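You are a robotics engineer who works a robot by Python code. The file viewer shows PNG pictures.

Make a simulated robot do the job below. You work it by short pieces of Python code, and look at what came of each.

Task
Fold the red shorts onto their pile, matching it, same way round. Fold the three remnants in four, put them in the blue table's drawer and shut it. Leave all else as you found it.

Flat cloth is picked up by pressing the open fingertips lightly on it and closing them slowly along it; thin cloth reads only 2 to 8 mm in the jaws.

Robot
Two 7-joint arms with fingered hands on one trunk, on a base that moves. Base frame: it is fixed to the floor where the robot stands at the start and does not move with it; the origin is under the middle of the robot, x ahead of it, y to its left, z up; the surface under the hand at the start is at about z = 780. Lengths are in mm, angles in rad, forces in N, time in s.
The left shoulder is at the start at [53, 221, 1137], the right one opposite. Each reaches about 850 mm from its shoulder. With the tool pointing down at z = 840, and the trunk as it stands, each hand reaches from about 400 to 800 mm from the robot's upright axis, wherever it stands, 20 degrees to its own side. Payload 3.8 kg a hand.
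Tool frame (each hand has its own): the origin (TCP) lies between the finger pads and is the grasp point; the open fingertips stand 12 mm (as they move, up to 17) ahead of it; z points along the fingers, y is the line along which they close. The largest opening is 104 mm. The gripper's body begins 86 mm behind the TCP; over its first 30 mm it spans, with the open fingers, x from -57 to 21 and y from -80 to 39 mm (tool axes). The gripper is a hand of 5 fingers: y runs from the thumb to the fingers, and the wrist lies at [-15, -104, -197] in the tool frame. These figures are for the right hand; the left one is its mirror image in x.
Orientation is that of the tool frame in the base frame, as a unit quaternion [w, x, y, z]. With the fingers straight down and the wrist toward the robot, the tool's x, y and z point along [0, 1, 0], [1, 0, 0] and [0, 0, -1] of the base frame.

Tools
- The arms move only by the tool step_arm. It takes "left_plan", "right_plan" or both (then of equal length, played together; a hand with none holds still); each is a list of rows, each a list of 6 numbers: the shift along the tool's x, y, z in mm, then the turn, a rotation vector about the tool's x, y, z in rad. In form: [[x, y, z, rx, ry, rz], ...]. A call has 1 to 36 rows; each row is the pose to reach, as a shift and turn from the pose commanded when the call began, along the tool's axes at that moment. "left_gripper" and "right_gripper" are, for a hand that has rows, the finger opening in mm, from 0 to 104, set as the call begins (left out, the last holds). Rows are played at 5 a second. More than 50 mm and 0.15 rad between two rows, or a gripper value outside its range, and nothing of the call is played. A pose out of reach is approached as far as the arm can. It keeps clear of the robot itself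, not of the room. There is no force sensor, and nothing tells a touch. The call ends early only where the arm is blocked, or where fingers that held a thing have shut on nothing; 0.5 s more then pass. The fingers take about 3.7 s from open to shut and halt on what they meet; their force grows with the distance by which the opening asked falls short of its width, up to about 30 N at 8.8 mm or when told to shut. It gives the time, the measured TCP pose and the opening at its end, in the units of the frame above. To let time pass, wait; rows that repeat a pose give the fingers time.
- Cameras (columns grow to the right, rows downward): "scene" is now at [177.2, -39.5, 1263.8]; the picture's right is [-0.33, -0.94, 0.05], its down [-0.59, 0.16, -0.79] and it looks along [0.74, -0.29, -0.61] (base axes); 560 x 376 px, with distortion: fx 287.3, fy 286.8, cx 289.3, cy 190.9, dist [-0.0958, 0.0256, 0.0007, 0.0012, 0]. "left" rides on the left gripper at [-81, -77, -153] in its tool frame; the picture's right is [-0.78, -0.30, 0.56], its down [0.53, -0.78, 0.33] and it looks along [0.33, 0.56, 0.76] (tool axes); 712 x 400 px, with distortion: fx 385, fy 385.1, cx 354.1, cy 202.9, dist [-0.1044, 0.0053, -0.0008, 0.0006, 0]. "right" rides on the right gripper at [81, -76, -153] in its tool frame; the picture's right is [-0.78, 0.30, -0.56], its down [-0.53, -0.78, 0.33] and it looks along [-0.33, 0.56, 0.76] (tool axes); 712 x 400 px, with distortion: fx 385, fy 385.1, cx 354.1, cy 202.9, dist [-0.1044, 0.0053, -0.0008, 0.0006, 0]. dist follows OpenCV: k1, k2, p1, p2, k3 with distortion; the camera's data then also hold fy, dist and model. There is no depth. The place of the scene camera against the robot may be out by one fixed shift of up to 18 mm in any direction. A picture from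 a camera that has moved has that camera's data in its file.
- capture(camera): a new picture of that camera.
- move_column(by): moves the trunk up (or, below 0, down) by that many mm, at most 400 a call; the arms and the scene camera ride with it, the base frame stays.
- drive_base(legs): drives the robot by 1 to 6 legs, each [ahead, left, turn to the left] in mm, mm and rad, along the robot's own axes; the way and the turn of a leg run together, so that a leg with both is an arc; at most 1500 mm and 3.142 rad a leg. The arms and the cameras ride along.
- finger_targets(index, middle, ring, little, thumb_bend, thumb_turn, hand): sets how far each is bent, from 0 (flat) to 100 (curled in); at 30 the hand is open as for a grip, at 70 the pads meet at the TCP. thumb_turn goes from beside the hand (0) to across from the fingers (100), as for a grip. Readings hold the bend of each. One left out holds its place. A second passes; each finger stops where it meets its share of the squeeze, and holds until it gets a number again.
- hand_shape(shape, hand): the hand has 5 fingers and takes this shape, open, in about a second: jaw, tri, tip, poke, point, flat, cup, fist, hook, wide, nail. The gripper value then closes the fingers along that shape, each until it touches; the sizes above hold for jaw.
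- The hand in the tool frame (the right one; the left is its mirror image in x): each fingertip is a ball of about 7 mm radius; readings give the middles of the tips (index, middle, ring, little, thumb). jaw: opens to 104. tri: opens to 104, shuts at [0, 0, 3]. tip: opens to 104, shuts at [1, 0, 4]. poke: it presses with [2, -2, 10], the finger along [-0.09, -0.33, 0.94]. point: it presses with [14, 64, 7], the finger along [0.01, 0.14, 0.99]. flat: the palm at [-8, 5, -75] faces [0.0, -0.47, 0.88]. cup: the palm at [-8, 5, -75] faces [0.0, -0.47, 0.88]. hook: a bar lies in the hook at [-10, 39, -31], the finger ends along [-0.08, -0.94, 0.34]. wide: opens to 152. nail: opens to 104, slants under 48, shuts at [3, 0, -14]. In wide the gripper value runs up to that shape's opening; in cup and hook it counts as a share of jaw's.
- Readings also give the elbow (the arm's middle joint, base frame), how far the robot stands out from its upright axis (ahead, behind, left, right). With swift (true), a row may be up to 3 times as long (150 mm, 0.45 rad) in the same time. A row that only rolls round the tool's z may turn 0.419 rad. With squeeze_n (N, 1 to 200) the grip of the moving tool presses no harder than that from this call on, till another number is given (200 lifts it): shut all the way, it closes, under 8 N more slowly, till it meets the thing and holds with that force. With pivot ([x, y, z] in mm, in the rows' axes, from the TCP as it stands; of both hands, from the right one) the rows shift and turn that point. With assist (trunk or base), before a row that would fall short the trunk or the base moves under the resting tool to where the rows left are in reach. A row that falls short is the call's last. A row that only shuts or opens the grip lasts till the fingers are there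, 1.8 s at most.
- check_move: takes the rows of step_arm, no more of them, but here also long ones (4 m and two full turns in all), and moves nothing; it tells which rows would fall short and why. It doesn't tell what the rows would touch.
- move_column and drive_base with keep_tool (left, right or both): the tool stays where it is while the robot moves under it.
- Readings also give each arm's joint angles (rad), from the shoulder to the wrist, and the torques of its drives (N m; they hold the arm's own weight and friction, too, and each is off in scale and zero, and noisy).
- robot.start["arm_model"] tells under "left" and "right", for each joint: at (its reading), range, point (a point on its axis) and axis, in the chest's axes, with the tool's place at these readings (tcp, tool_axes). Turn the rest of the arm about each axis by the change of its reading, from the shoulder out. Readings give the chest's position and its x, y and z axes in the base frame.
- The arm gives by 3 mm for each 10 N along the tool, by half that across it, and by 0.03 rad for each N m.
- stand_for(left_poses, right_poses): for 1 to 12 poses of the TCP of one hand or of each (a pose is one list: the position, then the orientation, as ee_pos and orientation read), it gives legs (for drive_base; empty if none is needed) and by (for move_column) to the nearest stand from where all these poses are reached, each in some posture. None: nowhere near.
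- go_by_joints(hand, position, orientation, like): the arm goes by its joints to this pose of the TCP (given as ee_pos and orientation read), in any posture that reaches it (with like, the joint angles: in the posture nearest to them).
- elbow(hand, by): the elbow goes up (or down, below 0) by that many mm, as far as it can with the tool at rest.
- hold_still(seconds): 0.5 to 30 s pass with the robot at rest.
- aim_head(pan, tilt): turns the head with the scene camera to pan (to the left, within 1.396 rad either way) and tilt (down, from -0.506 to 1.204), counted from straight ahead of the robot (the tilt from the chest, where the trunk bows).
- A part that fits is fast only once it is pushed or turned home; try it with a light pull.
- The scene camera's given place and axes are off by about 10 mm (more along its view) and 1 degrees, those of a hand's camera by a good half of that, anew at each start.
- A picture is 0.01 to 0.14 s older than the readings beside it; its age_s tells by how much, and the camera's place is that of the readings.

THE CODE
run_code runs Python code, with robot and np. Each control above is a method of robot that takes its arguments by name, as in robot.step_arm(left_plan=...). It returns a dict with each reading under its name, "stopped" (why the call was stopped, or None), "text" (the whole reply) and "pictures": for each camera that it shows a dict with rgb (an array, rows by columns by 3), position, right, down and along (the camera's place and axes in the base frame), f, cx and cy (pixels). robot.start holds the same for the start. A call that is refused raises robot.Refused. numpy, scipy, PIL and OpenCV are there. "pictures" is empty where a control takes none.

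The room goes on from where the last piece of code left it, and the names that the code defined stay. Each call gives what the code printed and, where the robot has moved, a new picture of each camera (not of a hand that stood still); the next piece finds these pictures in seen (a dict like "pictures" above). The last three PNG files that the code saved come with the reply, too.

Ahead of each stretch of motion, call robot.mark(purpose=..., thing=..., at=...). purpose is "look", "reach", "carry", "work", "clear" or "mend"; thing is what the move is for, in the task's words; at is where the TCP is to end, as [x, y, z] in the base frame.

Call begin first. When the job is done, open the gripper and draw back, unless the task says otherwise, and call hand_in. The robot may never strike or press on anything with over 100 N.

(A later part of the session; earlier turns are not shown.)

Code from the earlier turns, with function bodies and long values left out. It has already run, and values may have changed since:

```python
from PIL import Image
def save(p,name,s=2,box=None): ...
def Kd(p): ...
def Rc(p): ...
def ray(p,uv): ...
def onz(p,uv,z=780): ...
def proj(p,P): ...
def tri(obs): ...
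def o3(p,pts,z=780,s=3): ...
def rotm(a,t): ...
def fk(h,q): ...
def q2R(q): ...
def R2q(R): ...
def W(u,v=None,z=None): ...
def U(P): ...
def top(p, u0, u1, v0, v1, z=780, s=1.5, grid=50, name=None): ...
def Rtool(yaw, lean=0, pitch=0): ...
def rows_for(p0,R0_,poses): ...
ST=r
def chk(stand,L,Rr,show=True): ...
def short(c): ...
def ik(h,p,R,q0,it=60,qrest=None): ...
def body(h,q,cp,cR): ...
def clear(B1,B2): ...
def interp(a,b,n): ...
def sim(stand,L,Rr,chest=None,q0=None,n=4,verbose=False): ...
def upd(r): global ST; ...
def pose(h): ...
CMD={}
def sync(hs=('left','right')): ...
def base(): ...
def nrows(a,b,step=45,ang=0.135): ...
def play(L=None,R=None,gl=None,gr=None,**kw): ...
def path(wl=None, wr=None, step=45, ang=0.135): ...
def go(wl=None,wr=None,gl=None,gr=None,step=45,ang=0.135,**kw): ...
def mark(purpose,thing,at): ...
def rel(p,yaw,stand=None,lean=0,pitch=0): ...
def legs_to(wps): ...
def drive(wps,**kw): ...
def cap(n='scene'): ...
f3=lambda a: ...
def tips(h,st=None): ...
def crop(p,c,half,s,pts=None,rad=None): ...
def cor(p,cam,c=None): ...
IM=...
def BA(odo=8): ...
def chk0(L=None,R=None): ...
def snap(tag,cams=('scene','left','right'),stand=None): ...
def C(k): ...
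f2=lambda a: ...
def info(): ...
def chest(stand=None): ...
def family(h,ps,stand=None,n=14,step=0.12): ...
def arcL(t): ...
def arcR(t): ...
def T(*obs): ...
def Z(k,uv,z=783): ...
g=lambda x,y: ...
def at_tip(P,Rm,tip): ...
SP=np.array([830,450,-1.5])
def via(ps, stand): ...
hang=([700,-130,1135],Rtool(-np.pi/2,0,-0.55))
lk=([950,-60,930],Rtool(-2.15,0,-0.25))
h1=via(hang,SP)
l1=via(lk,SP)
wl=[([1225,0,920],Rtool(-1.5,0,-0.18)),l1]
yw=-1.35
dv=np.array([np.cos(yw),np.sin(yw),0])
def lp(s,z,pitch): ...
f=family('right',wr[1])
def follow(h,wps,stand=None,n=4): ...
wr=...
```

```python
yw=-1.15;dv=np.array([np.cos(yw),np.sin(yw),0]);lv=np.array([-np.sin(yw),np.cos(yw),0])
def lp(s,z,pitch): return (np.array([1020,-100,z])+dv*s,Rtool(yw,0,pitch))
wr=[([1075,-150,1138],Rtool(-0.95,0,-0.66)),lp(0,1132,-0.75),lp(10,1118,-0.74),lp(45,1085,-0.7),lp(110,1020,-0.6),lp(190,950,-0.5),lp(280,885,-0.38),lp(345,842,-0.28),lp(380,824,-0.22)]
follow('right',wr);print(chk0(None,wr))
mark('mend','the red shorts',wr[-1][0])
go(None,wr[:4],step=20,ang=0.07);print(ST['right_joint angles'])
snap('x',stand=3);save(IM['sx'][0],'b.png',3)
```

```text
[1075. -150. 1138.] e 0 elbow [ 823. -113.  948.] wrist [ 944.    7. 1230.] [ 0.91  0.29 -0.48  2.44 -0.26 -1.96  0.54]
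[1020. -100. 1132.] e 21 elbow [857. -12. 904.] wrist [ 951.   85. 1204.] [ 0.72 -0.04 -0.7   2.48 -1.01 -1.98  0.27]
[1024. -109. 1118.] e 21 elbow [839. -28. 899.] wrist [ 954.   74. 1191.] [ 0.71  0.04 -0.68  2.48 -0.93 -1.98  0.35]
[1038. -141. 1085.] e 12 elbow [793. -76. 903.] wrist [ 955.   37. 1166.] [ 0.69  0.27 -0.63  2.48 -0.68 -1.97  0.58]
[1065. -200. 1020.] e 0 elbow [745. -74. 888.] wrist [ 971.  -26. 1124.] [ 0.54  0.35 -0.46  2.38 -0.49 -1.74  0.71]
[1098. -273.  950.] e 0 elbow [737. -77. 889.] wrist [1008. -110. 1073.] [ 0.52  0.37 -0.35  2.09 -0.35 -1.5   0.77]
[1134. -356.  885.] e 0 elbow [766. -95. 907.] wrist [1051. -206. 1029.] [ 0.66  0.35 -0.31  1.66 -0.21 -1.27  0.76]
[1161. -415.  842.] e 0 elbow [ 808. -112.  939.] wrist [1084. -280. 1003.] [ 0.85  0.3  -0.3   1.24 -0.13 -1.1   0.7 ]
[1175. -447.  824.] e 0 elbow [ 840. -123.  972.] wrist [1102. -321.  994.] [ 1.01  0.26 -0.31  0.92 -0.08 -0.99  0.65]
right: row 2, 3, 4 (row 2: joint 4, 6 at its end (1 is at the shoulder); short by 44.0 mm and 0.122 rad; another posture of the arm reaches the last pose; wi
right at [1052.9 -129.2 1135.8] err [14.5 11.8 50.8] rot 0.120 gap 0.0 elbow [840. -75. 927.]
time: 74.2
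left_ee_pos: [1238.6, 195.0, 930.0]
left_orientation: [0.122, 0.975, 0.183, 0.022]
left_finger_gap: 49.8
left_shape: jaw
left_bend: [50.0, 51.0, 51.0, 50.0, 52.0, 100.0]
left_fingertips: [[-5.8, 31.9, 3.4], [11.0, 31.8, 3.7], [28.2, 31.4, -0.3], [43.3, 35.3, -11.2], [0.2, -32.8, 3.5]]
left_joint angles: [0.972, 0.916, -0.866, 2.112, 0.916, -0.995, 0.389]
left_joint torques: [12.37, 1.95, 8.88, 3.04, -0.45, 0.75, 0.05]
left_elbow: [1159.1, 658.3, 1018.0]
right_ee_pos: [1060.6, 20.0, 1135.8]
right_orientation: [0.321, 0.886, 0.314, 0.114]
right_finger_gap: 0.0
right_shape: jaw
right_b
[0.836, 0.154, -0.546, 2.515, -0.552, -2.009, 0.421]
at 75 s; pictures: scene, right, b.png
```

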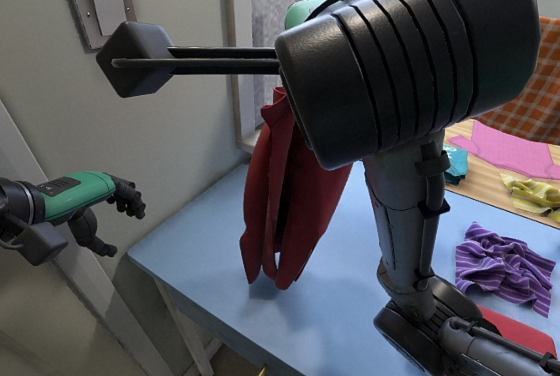

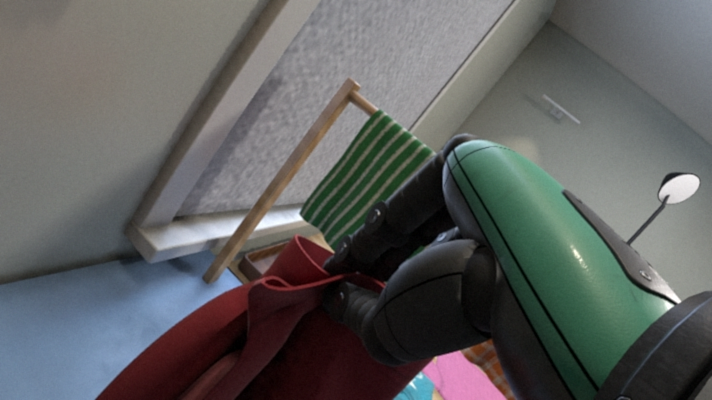

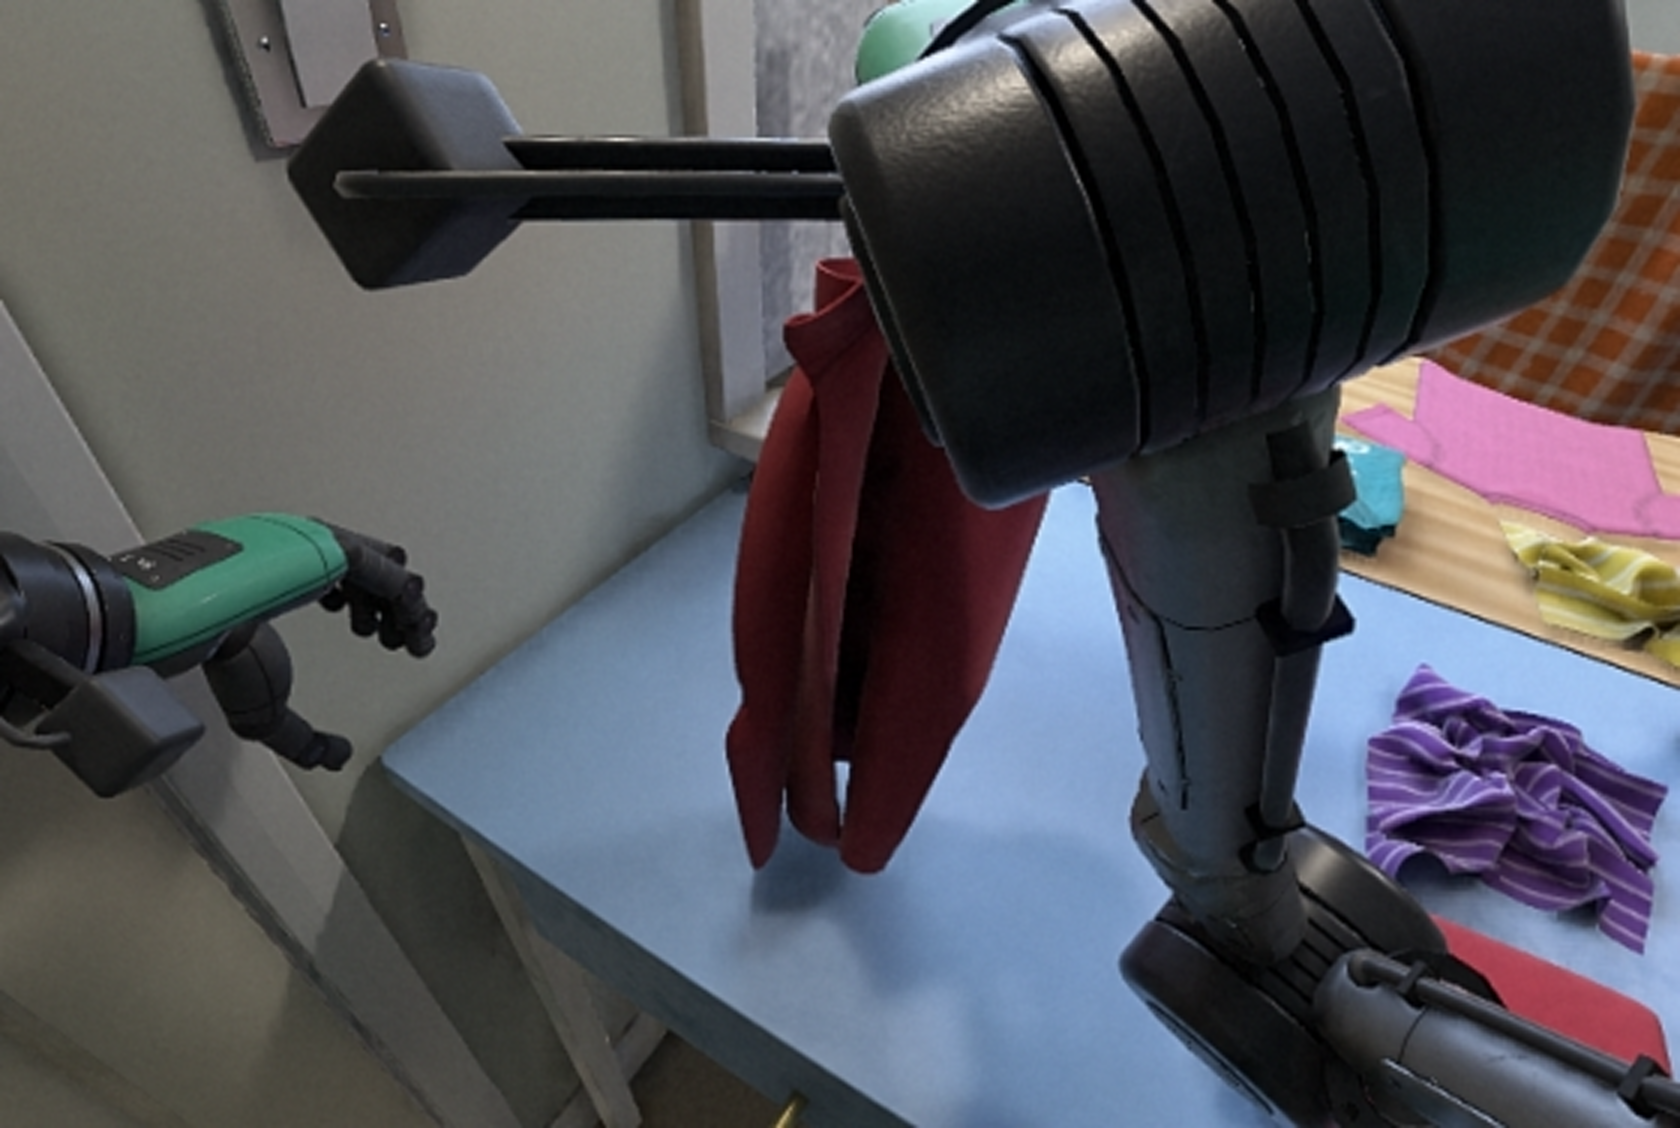

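```python
yw=-1.25;dv=np.array([np.cos(yw),np.sin(yw),0]);lv=np.array([-np.sin(yw),np.cos(yw),0])
def lp(s,z,pitch,y=None): return (np.array([1053,-129,z])+dv*s,Rtool(y or yw,0,pitch))
wr=[lp(12,1118,-0.74,-1.1),lp(40,1085,-0.7,-1.18),lp(95,1020,-0.6),lp(170,950,-0.5),lp(250,885,-0.38),lp(310,842,-0.28),lp(345,824,-0.22)]
follow('right',wr);c=chk0(None,wr);print(c);assert c=='OK'
go(None,wr[:3],step=25,ang=0.08)
assert U(ST['right_elbow'])[2]>885
go(None,wr[3:],step=25,ang=0.08)
snap('y',stand=3);save(IM['sy'][0],'b.png',3);save(IM['ry'][0],'a.png',2)
```

```text
[1057. -140. 1118.] e 2 elbow [816. -80. 917.] wrist [ 951.   39. 1193.] [ 0.78  0.22 -0.6   2.48 -0.63 -1.94  0.53]
[1066. -167. 1085.] e 0 elbow [798. -77. 906.] wrist [ 973.   19. 1168.] [ 0.71  0.25 -0.58  2.41 -0.65 -1.89  0.61]
[1083. -219. 1020.] e 0 elbow [773. -70. 894.] wrist [1006.  -36. 1124.] [ 0.61  0.28 -0.49  2.24 -0.58 -1.75  0.74]
[1107. -290.  950.] e 0 elbow [761. -75. 893.] wrist [1034. -118. 1073.] [ 0.58  0.31 -0.37  1.98 -0.44 -1.53  0.81]
[1132. -366.  885.] e 0 elbow [781. -91. 910.] wrist [1064. -210. 1029.] [ 0.69  0.3  -0.3   1.6  -0.3  -1.31  0.81]
[1151. -423.  842.] e 0 elbow [ 814. -109.  939.] wrist [1088. -281. 1003.] [ 0.86  0.28 -0.28  1.21 -0.22 -1.15  0.77]
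[1162. -456.  824.] e 0 elbow [ 843. -121.  973.] wrist [1102. -324.  994.] [ 1.01  0.25 -0.27  0.9  -0.17 -1.03  0.74]
OK
right at [1082.5 -219.  1019.8] err [-0.5  0.2 -0.2] rot 0.005 gap 0.0 elbow [780. -51. 885.]
Traceback (most recent call last):
  File "code43", line 7, in <module>
    assert U(ST['right_elbow'])[2]>885
           ^^^^^^^^^^^^^^^^^^^^^^^^^^^
AssertionError
at 81 s; pictures: scene, right
```

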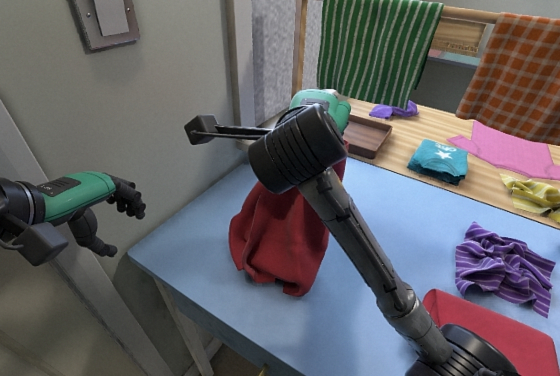

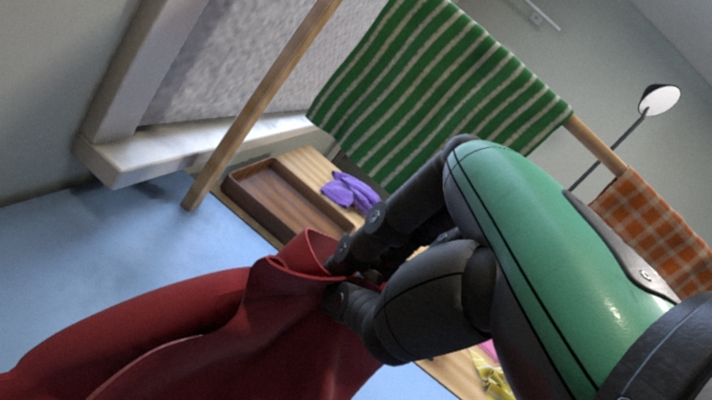

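```python
upd(robot.elbow(hand='right',by=35));print(U(ST['right_elbow']),pose('right')[0]);sync(['right'])
go(None,wr[3:],step=25,ang=0.08)
snap('y',stand=3);save(IM['sy'][0],'b.png',3);save(IM['ry'][0],'a.png',2)
```

```text
[ 759.82 -114.01  920.8 ] [1082.81 -220.16 1020.  ]
right at [1161.2 -455.5  823.2] err [-0.6  0.9 -0.8] rot 0.008 gap 0.0 elbow [ 832. -134.  980.]
at 86 s; pictures: scene, right, b.png, a.png
```

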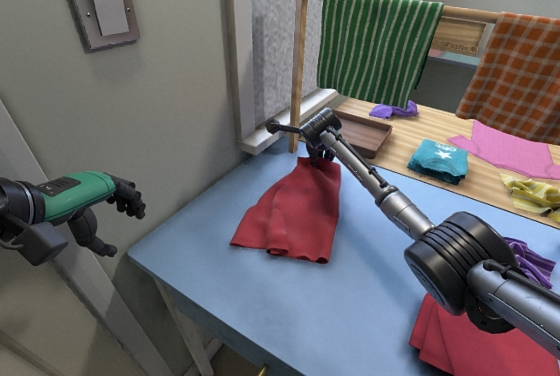

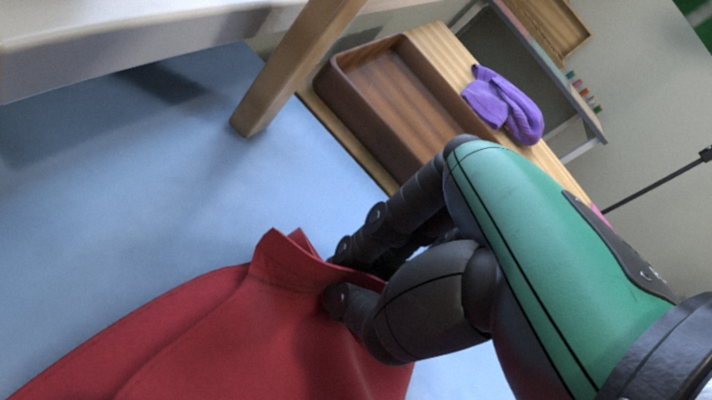

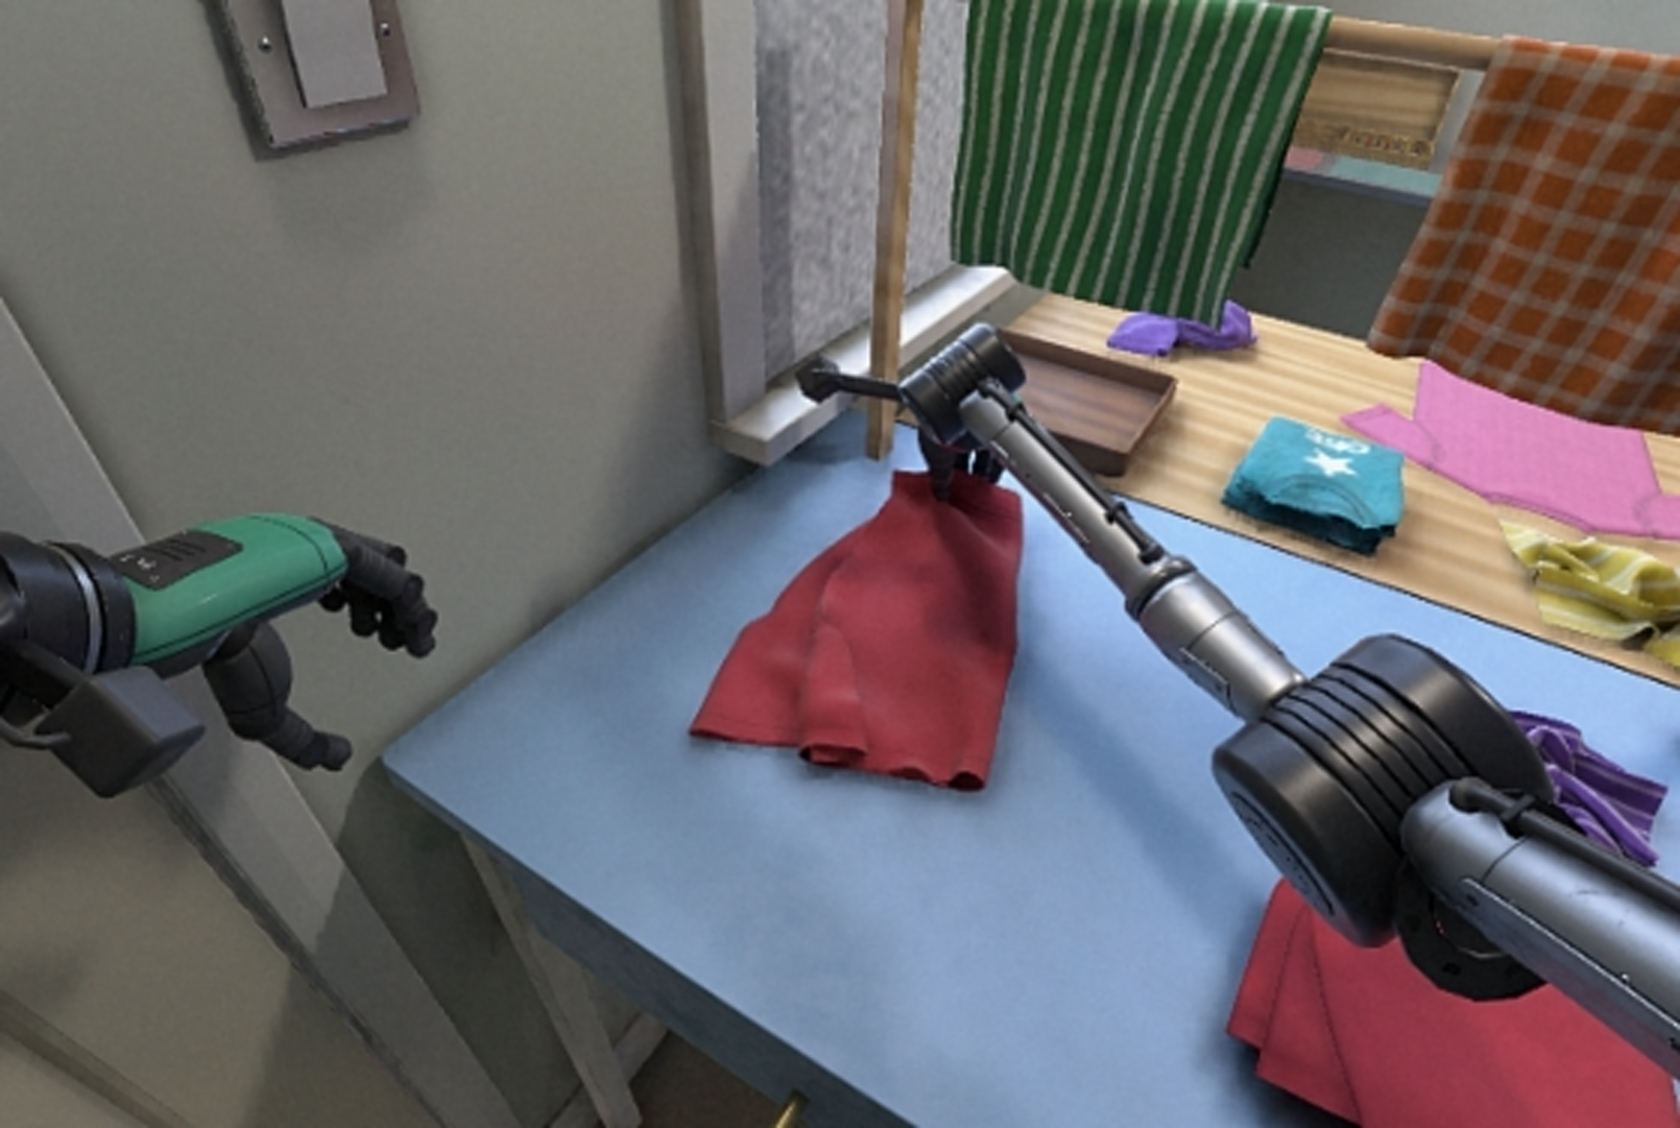

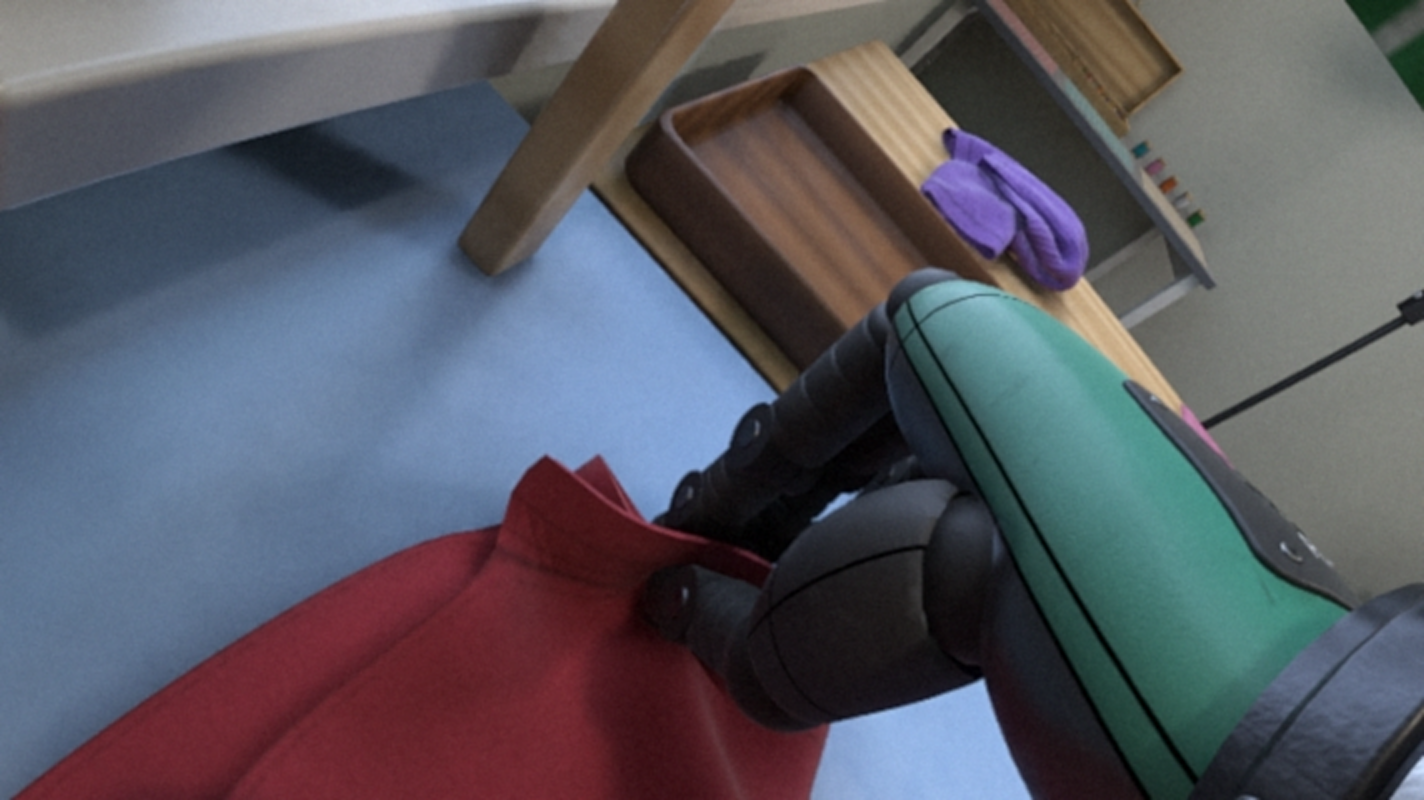

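```python
a=top(C('sy'),940,1300,-500,-80,z=786,s=2.4,grid=20)
Image.fromarray((255*(a/255.)**0.7).astype(np.uint8)).save('a.png')
Image.fromarray(crop(IM['sy'][0],(285,215),(70,60),9)).save('b.png')
Image.fromarray(crop(IM['ly'][0],(520,80),(130,80),5)).save('c.png')
```

```text
at 86 s; pictures: a.png, b.png, c.png
```

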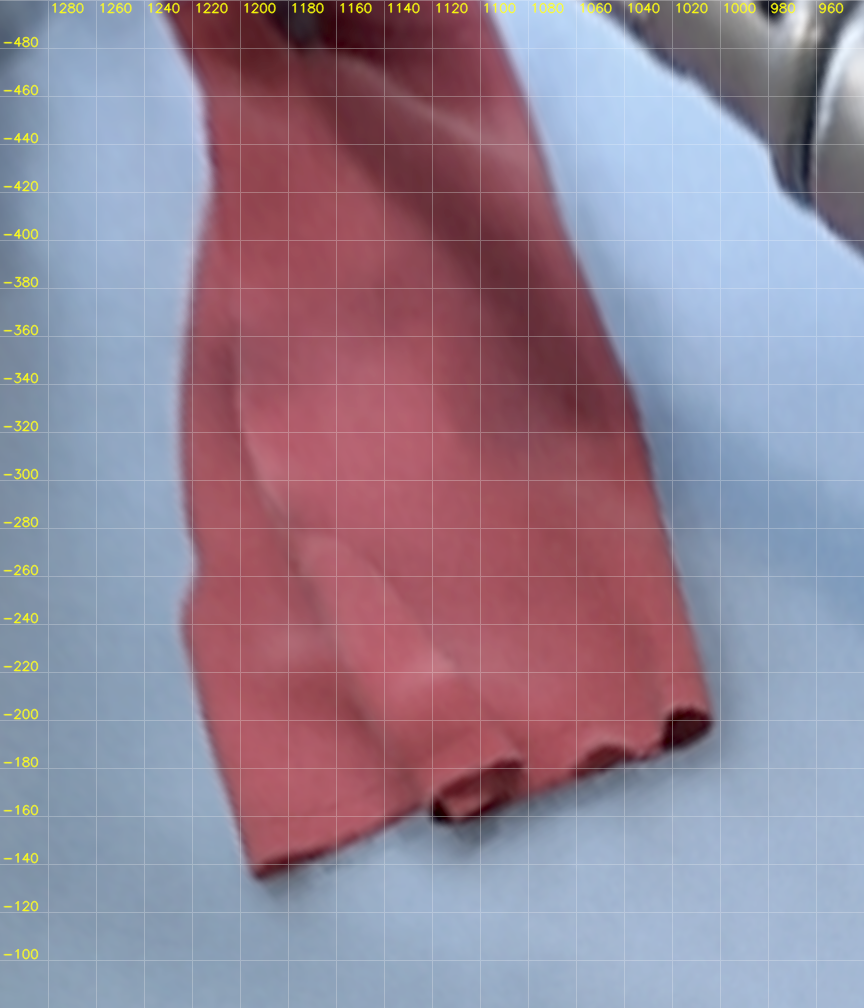

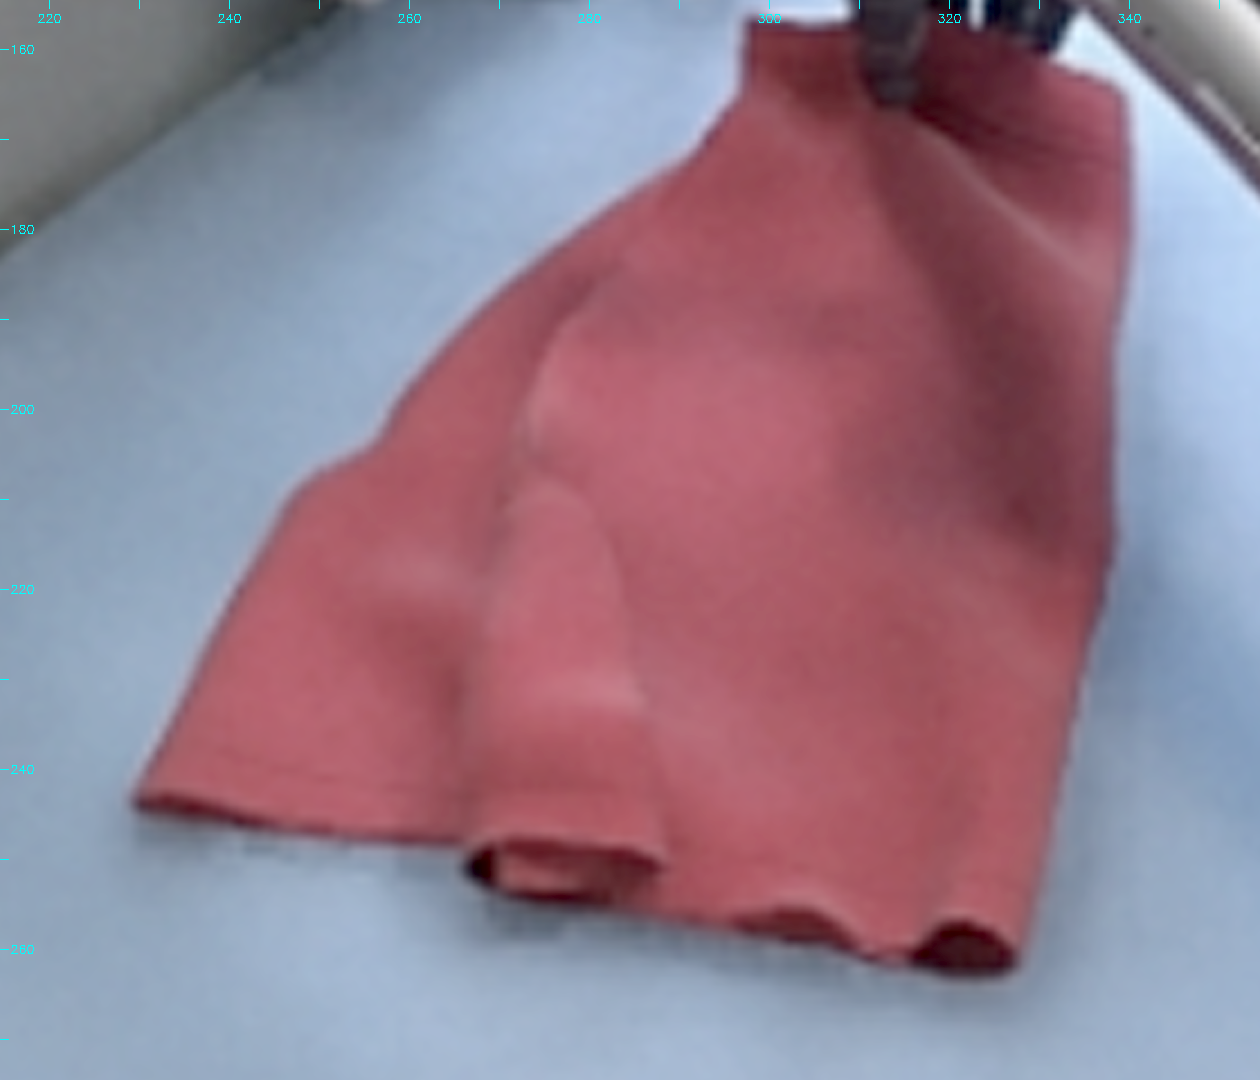

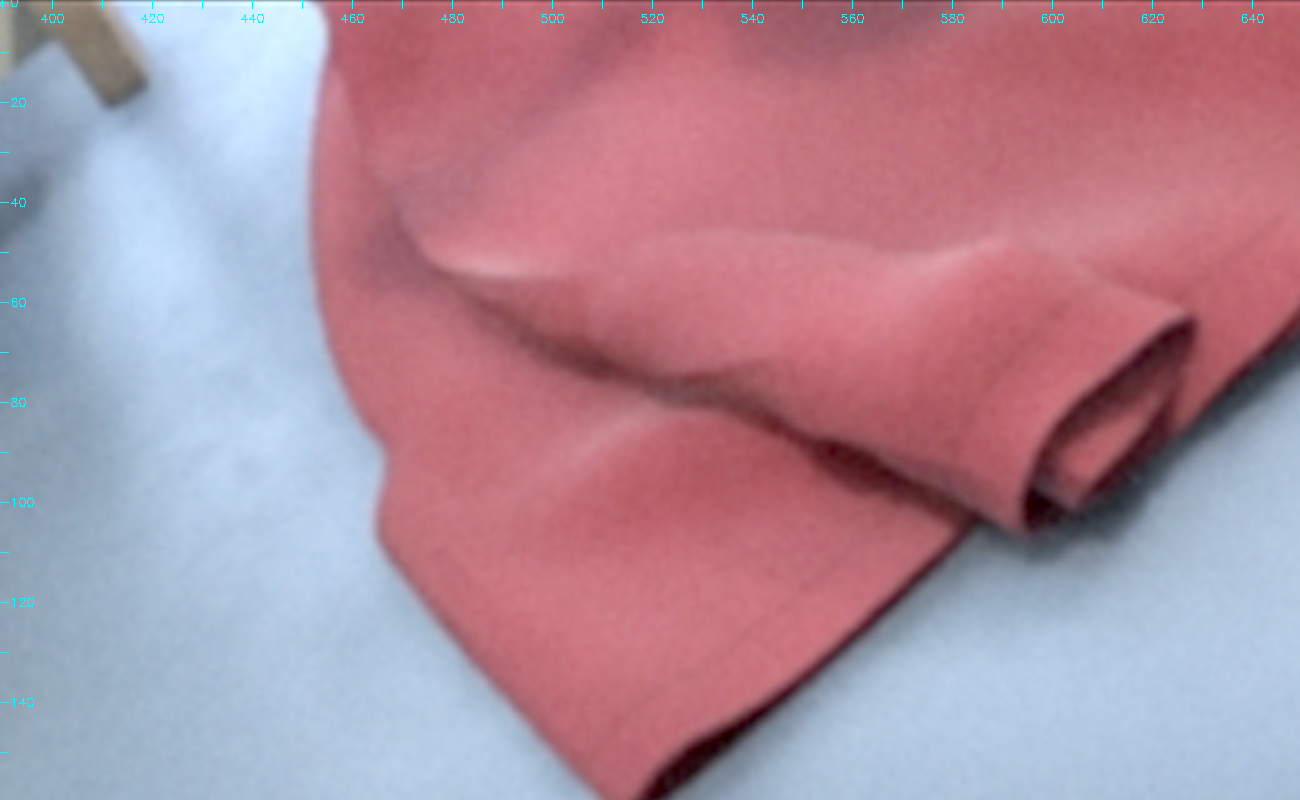

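```python
def clr(h,wps,n=3):
    cp,cR=chest();o='right' if h=='left' else 'left'
    Bo,_=body(o,ST[o+'_joint angles'],cp,cR);q=np.array(ST[h+'_joint angles']);cur=CMD[h];out=[]
    for w in wps:
        m=1e9
        for p,R in interp(cur,(np.array(w[0],float),w[1]),n):
            q,e,er=ik(h,cR.T@(p-cp),cR.T@R,q);m=min(m,clear(body(h,q,cp,cR)[0],Bo))
        cur=(np.array(w[0],float),w[1]);out.append(round(m))
    return out
RL=Rtool(-1.95)
wl=[([1120,-120,870],Rtool(-1.8)),([1066,-183,820],RL),([1066,-183,797],RL),([1110,-169,797],RL),([1160,-154,798],RL),([1192,-144,801],RL),([1205,-135,825],RL),([1205,-100,880],Rtool(-1.8))]
c=chk0(wl,None);print(c,clr('left',wl));follow('left',wl)
f=family('left',wl[5]);print([(tuple(np.round(e).astype(int).tolist())) for k,e,q in f[::4]])
f=family('left',wl[2]);print([(tuple(np.round(e).astype(int).tolist())) for k,e,q in f[::4]])
```

```text
OK [86, 49, 54, 74, 87, 104, 103, 108]
[1120. -120.  870.] e 0 elbow [1213.  297. 1004.] wrist [1158.  -22. 1067.] [ 1.2   0.27 -1.15  1.58  1.04 -1.16  0.02]
[1066. -183.  820.] e 0 elbow [1164.  234. 1000.] wrist [1119.  -92. 1017.] [ 1.2   0.   -1.23  1.22  1.08 -1.04 -0.19]
[1066. -183.  797.] e 0 elbow [1158.  235.  992.] wrist [1119.  -91.  994.] [ 1.17 -0.01 -1.24  1.19  1.07 -1.   -0.22]
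[1110. -169.  797.] e 0 elbow [1175.  252.  993.] wrist [1163.  -77.  994.] [ 1.17  0.07 -1.2   1.19  1.13 -1.01 -0.32]
[1160. -154.  798.] e 0 elbow [1189.  266.  997.] wrist [1213.  -62.  995.] [ 1.18  0.14 -1.16  1.15  1.21 -1.02 -0.45]
[1192. -144.  801.] e 0 elbow [1197.  273. 1000.] wrist [1245.  -52.  998.] [ 1.19  0.17 -1.13  1.12  1.27 -1.04 -0.53]
[1205. -135.  825.] e 0 elbow [1207.  282. 1009.] wrist [1258.  -44. 1022.] [ 1.22  0.21 -1.1   1.16  1.29 -1.09 -0.52]
[1205. -100.  880.] e 0 elbow [1232.  322. 1018.] wrist [1243.   -2. 1077.] [ 1.24  0.38 -1.08  1.48  1.2  -1.16 -0.2 ]
[(1217, 244, 1139), (1225, 258, 1106), (1224, 269, 1067), (1211, 274, 1025), (1177, 269, 978), (1139, 256, 951), (1096, 235, 939)]
[(1171, 195, 1148), (1185, 209, 1111), (1187, 223, 1064), (1173, 233, 1015), (1131, 236, 963), (1084, 231, 937), (1036, 220, 928)]
at 86 s; pictures: scene
```

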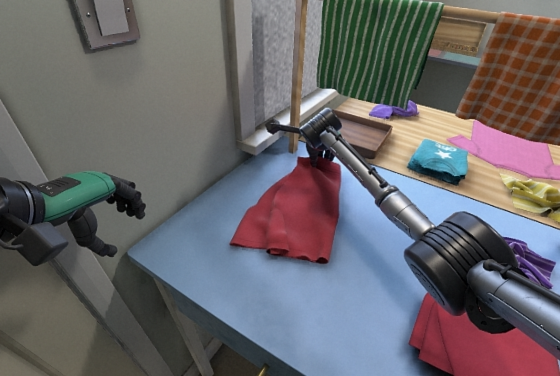

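```python
mark('mend','the red shorts',[1205,-100,880])
go(wl[:3],None,step=[45,35,12])
snap('z',stand=3);save(IM['lz'][0],'a.png',2)
go(wl[3:],None,step=[12,12,12,20,35])
snap('A',stand=3);save(IM['lA'][0],'b.png',2)
a=top(C('sA'),940,1300,-500,-80,z=786,s=2.4,grid=20)
Image.fromarray((255*(a/255.)**0.7).astype(np.uint8)).save('c.png')
```

```text
left at [1067.9 -183.9  796.1] err [ 1.9 -0.9 -0.9] rot 0.005 gap 49.8 elbow [1158.  235.  990.]
left at [1206.5  -98.8  879.9] err [ 1.5  1.2 -0.1] rot 0.012 gap 49.4 elbow [1231.  323. 1018.]
at 92 s; pictures: scene, left, a.png, b.png, c.png
```

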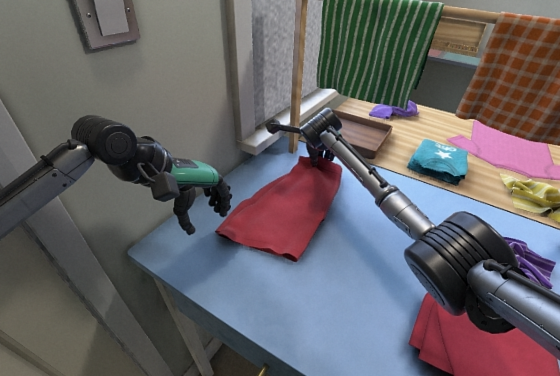

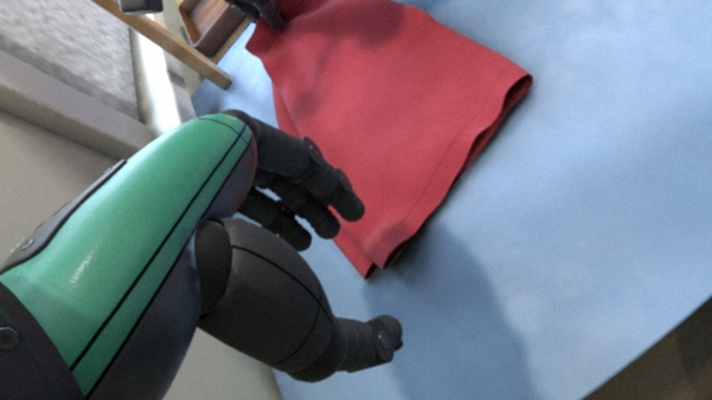

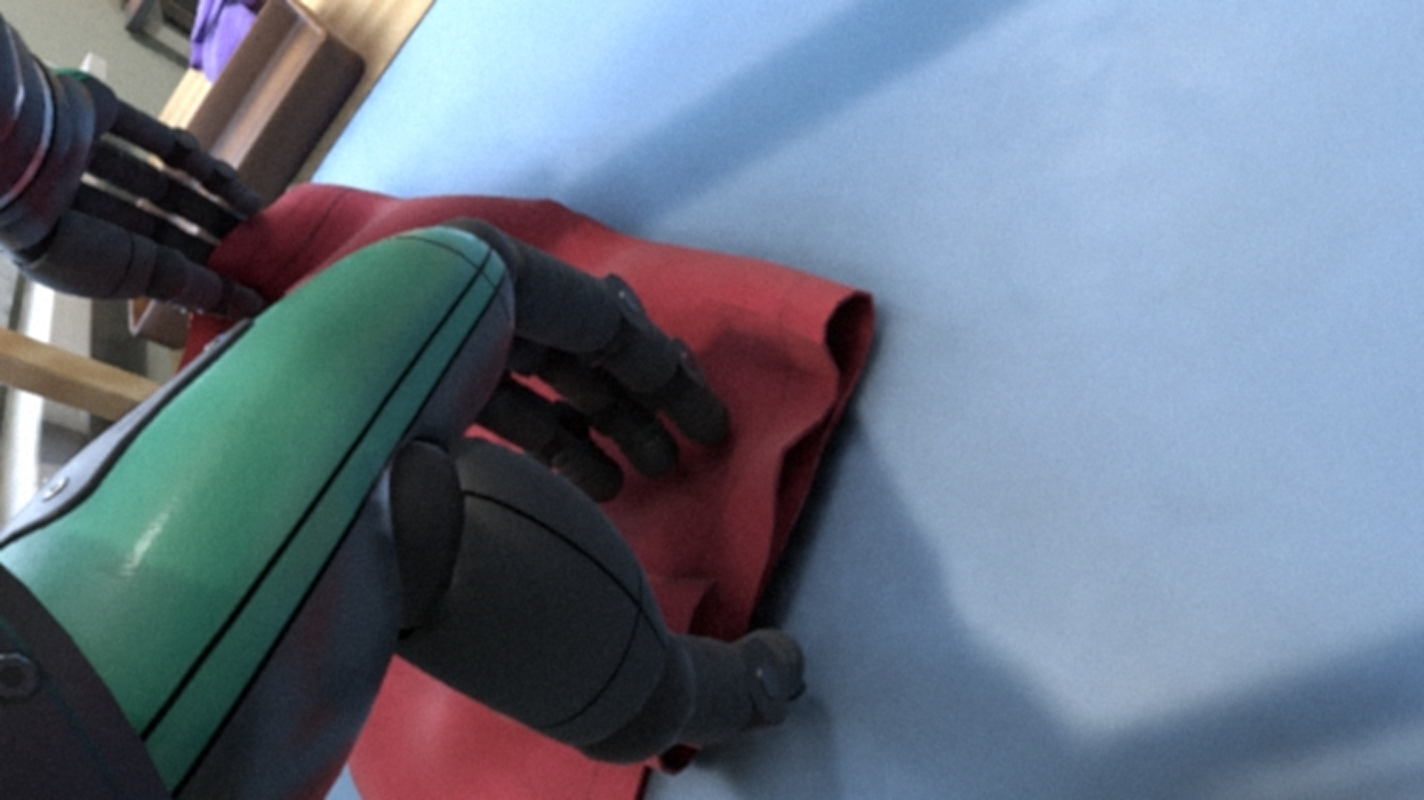

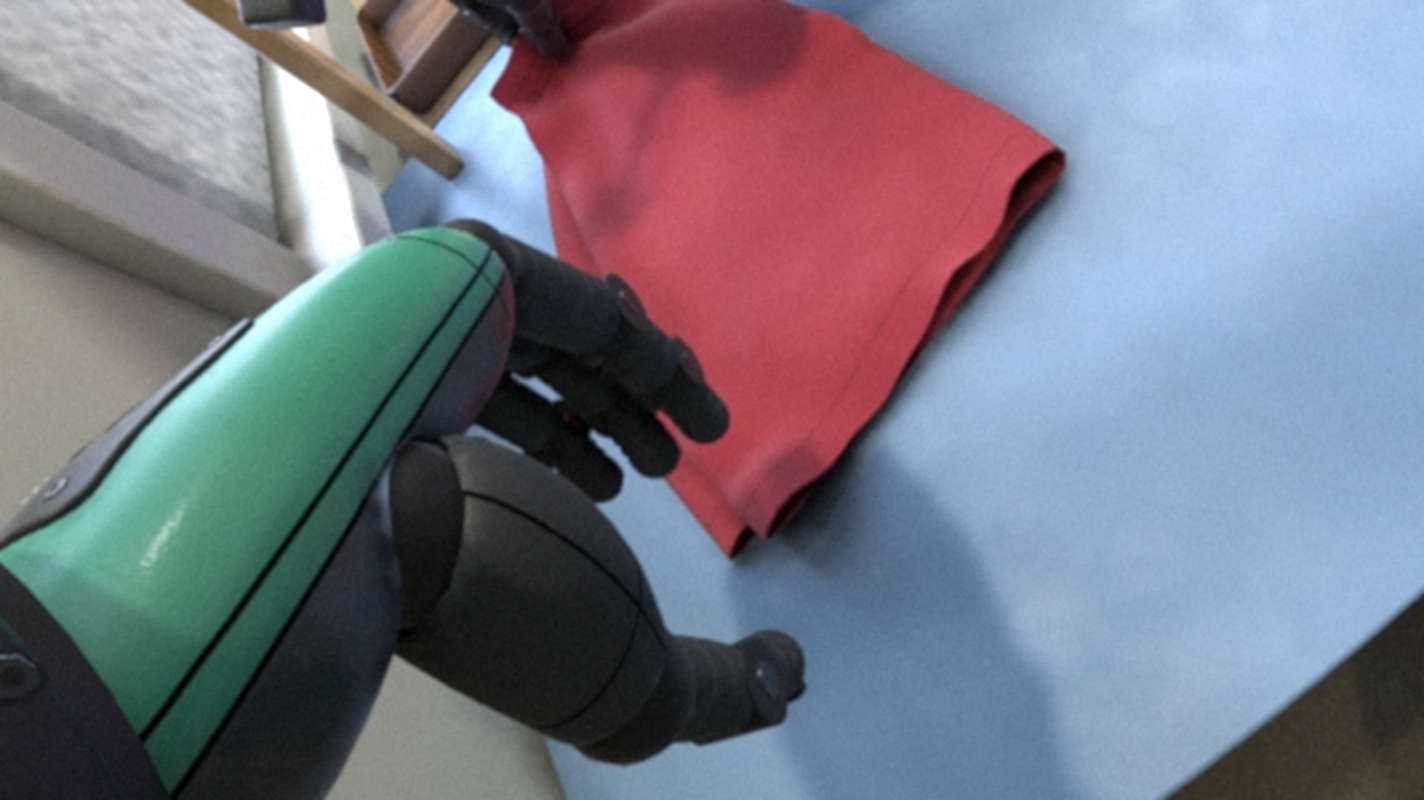

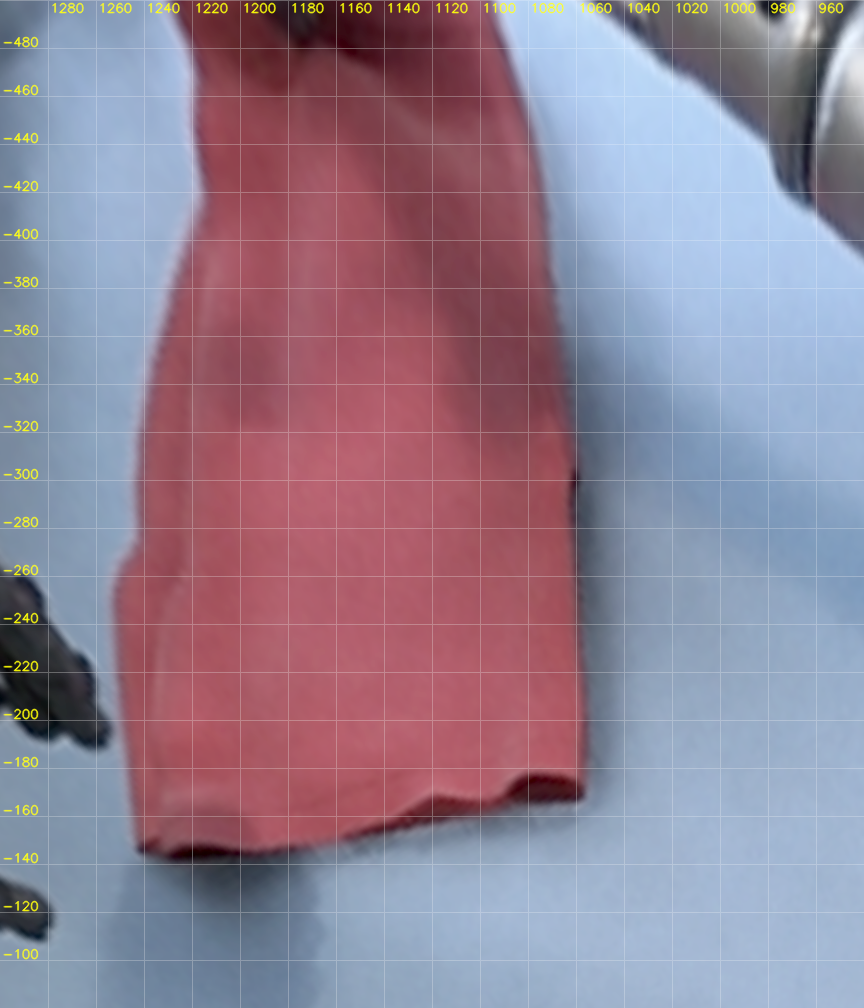

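```python
ya=-1.447;av=np.array([np.cos(ya),np.sin(ya),0]);lv=np.array([-np.sin(ya),np.cos(ya),0]);P0=np.array([1124.5,-160.6,0])
def cf(t,yaw=None):
    k=t/np.pi
    return (P0+av*(138+152*np.cos(t))+[0,0,797+130*np.sin(t)],Rtool(ya+(-1.25-ya)*max(0,1-3*k),0,-0.22-0.68*k))
ts=np.radians([30,50,70,90,110,130,150,165])
wr=[cf(t) for t in ts];print(chk0(None,wr));follow('right',wr)
cp,cR=chest();q=np.array(ST['right_joint angles']);BR=[]
for p,R in wr:
    q,e,er=ik('right',cR.T@(p-cp),cR.T@R,q);BR.append(body('right',q,cp,cR)[0])
BR=np.vstack(BR)
for ps in[([1254,20,930],Rtool(-1.33,0,-0.25)),([1250,90,1000],Rtool(-1.33,0,-0.4)),([1240,120,1010],Rtool(-1.2,0,-0.5)),([1230,90,1080],Rtool(-1.2,0,-0.6)),([1240,160,930],Rtool(-1.2,0,-0.4))]:
    q=np.array(ST['left_joint angles'])
    for p,R in interp(CMD['left'],(np.array(ps[0],float),ps[1]),6): q,e,er=ik('left',cR.T@(p-cp),cR.T@R,q)
    B,P=body('left',q,cp,cR);print(ps[0],round(e),'clear',round(clear(B,BR)),'umax',round((B[:,0]+B[:,3]).max()),np.round(P[3]),chk0([ps],None))
```

```text
OK
[1158. -428.  862.] e 0 elbow [ 817. -127.  960.] wrist [1107. -272. 1014.] [ 0.95  0.34 -0.46  1.17 -0.22 -1.22  0.98]
[1154. -394.  897.] e 0 elbow [ 812. -120.  949.] wrist [1112. -225. 1036.] [ 0.9   0.33 -0.49  1.36 -0.33 -1.39  1.05]
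[1148. -349.  919.] e 0 elbow [ 805. -110.  936.] wrist [1110. -168. 1045.] [ 0.84  0.33 -0.54  1.55 -0.44 -1.53  1.09]
[1142. -298.  927.] e 0 elbow [795. -98. 921.] wrist [1103. -108. 1039.] [ 0.77  0.32 -0.62  1.71 -0.55 -1.64  1.13]
[1135. -246.  919.] e 0 elbow [787. -83. 906.] wrist [1095.  -48. 1016.] [ 0.7   0.31 -0.73  1.81 -0.69 -1.72  1.18]
[1129. -201.  897.] e 0 elbow [779. -66. 892.] wrist [1089.    4.  978.] [ 0.64  0.29 -0.85  1.83 -0.84 -1.78  1.26]
[1125. -167.  862.] e 0 elbow [771. -49. 881.] wrist [1084.   43.  927.] [ 0.58  0.27 -0.97  1.78 -0.97 -1.8   1.38]
[1123. -152.  831.] e 0 elbow [768. -39. 875.] wrist [1082.   61.  884.] [ 0.55  0.25 -1.03  1.69 -1.05 -1.8   1.48]
[1254, 20, 930] 0 clear 25 umax 1315 [1241.  490. 1020.] OK
[1250, 90, 1000] 0 clear 86 umax 1308 [1217.  586. 1083.] OK
[1240, 120, 1010] 28 clear 127 umax 1323 [1189.  626. 1136.] left: row 1 (row 1: joint 4 at its end (1 is at the shoulder); short by 18.0 mm and 0.052 rad; the last pose is in reach with the trunk moved by 50.0 mm; wi
[1230, 90, 1080] 22 clear 141 umax 1305 [1215.  594. 1103.] left: row 1 (row 1: joint 4 at its end (1 is at the shoulder); short by 16.0 mm and 0.052 rad; the last pose is in reach with the trunk moved by 50.0 mm; wi
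[1240, 160, 930] 28 clear 120 umax 1324 [1172.  641. 1162.] left: row 1 (row 1: joint 4 at its end (1 is at the shoulder); short by 20.0 mm and 0.052 rad; the last pose is in reach with the trunk moved by 50.0 mm; wi
at 92 s; pictures: scene
```

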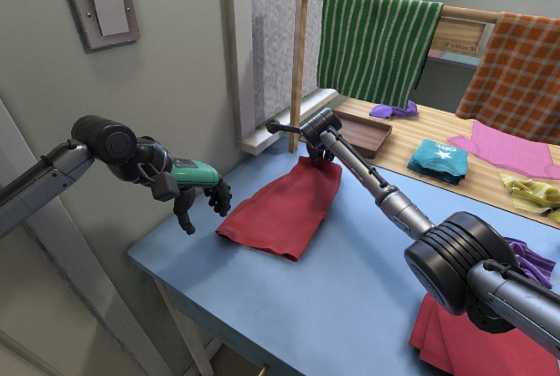

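```python
lpark=([1238,70,990],Rtool(-1.33,0,-0.35))
wl=[([1215,-40,930],Rtool(-1.6,0,-0.15)),([1228,20,965],Rtool(-1.45,0,-0.28)),lpark]
c=chk0(wl,wr[:3]);assert c=='OK',c
mark('work','the red shorts',wr[-1][0])
go(wl+[lpark]*2,wr[:5],step=28,ang=0.09)
snap('B',stand=3);save(IM['sB'][0],'b.png',4,(150,100,450,350))
```

```text
left at [1237.8   70.3  989.6] err [-0.2  0.3 -0.4] rot 0.006 gap 49.4 elbow [1230.  553. 1054.]
right at [1134.4 -245.4  918.9] err [-0.7  0.6 -0.3] rot 0.006 gap 0.0 elbow [787. -86. 908.]
at 96 s; pictures: scene, right, left, b.png
```

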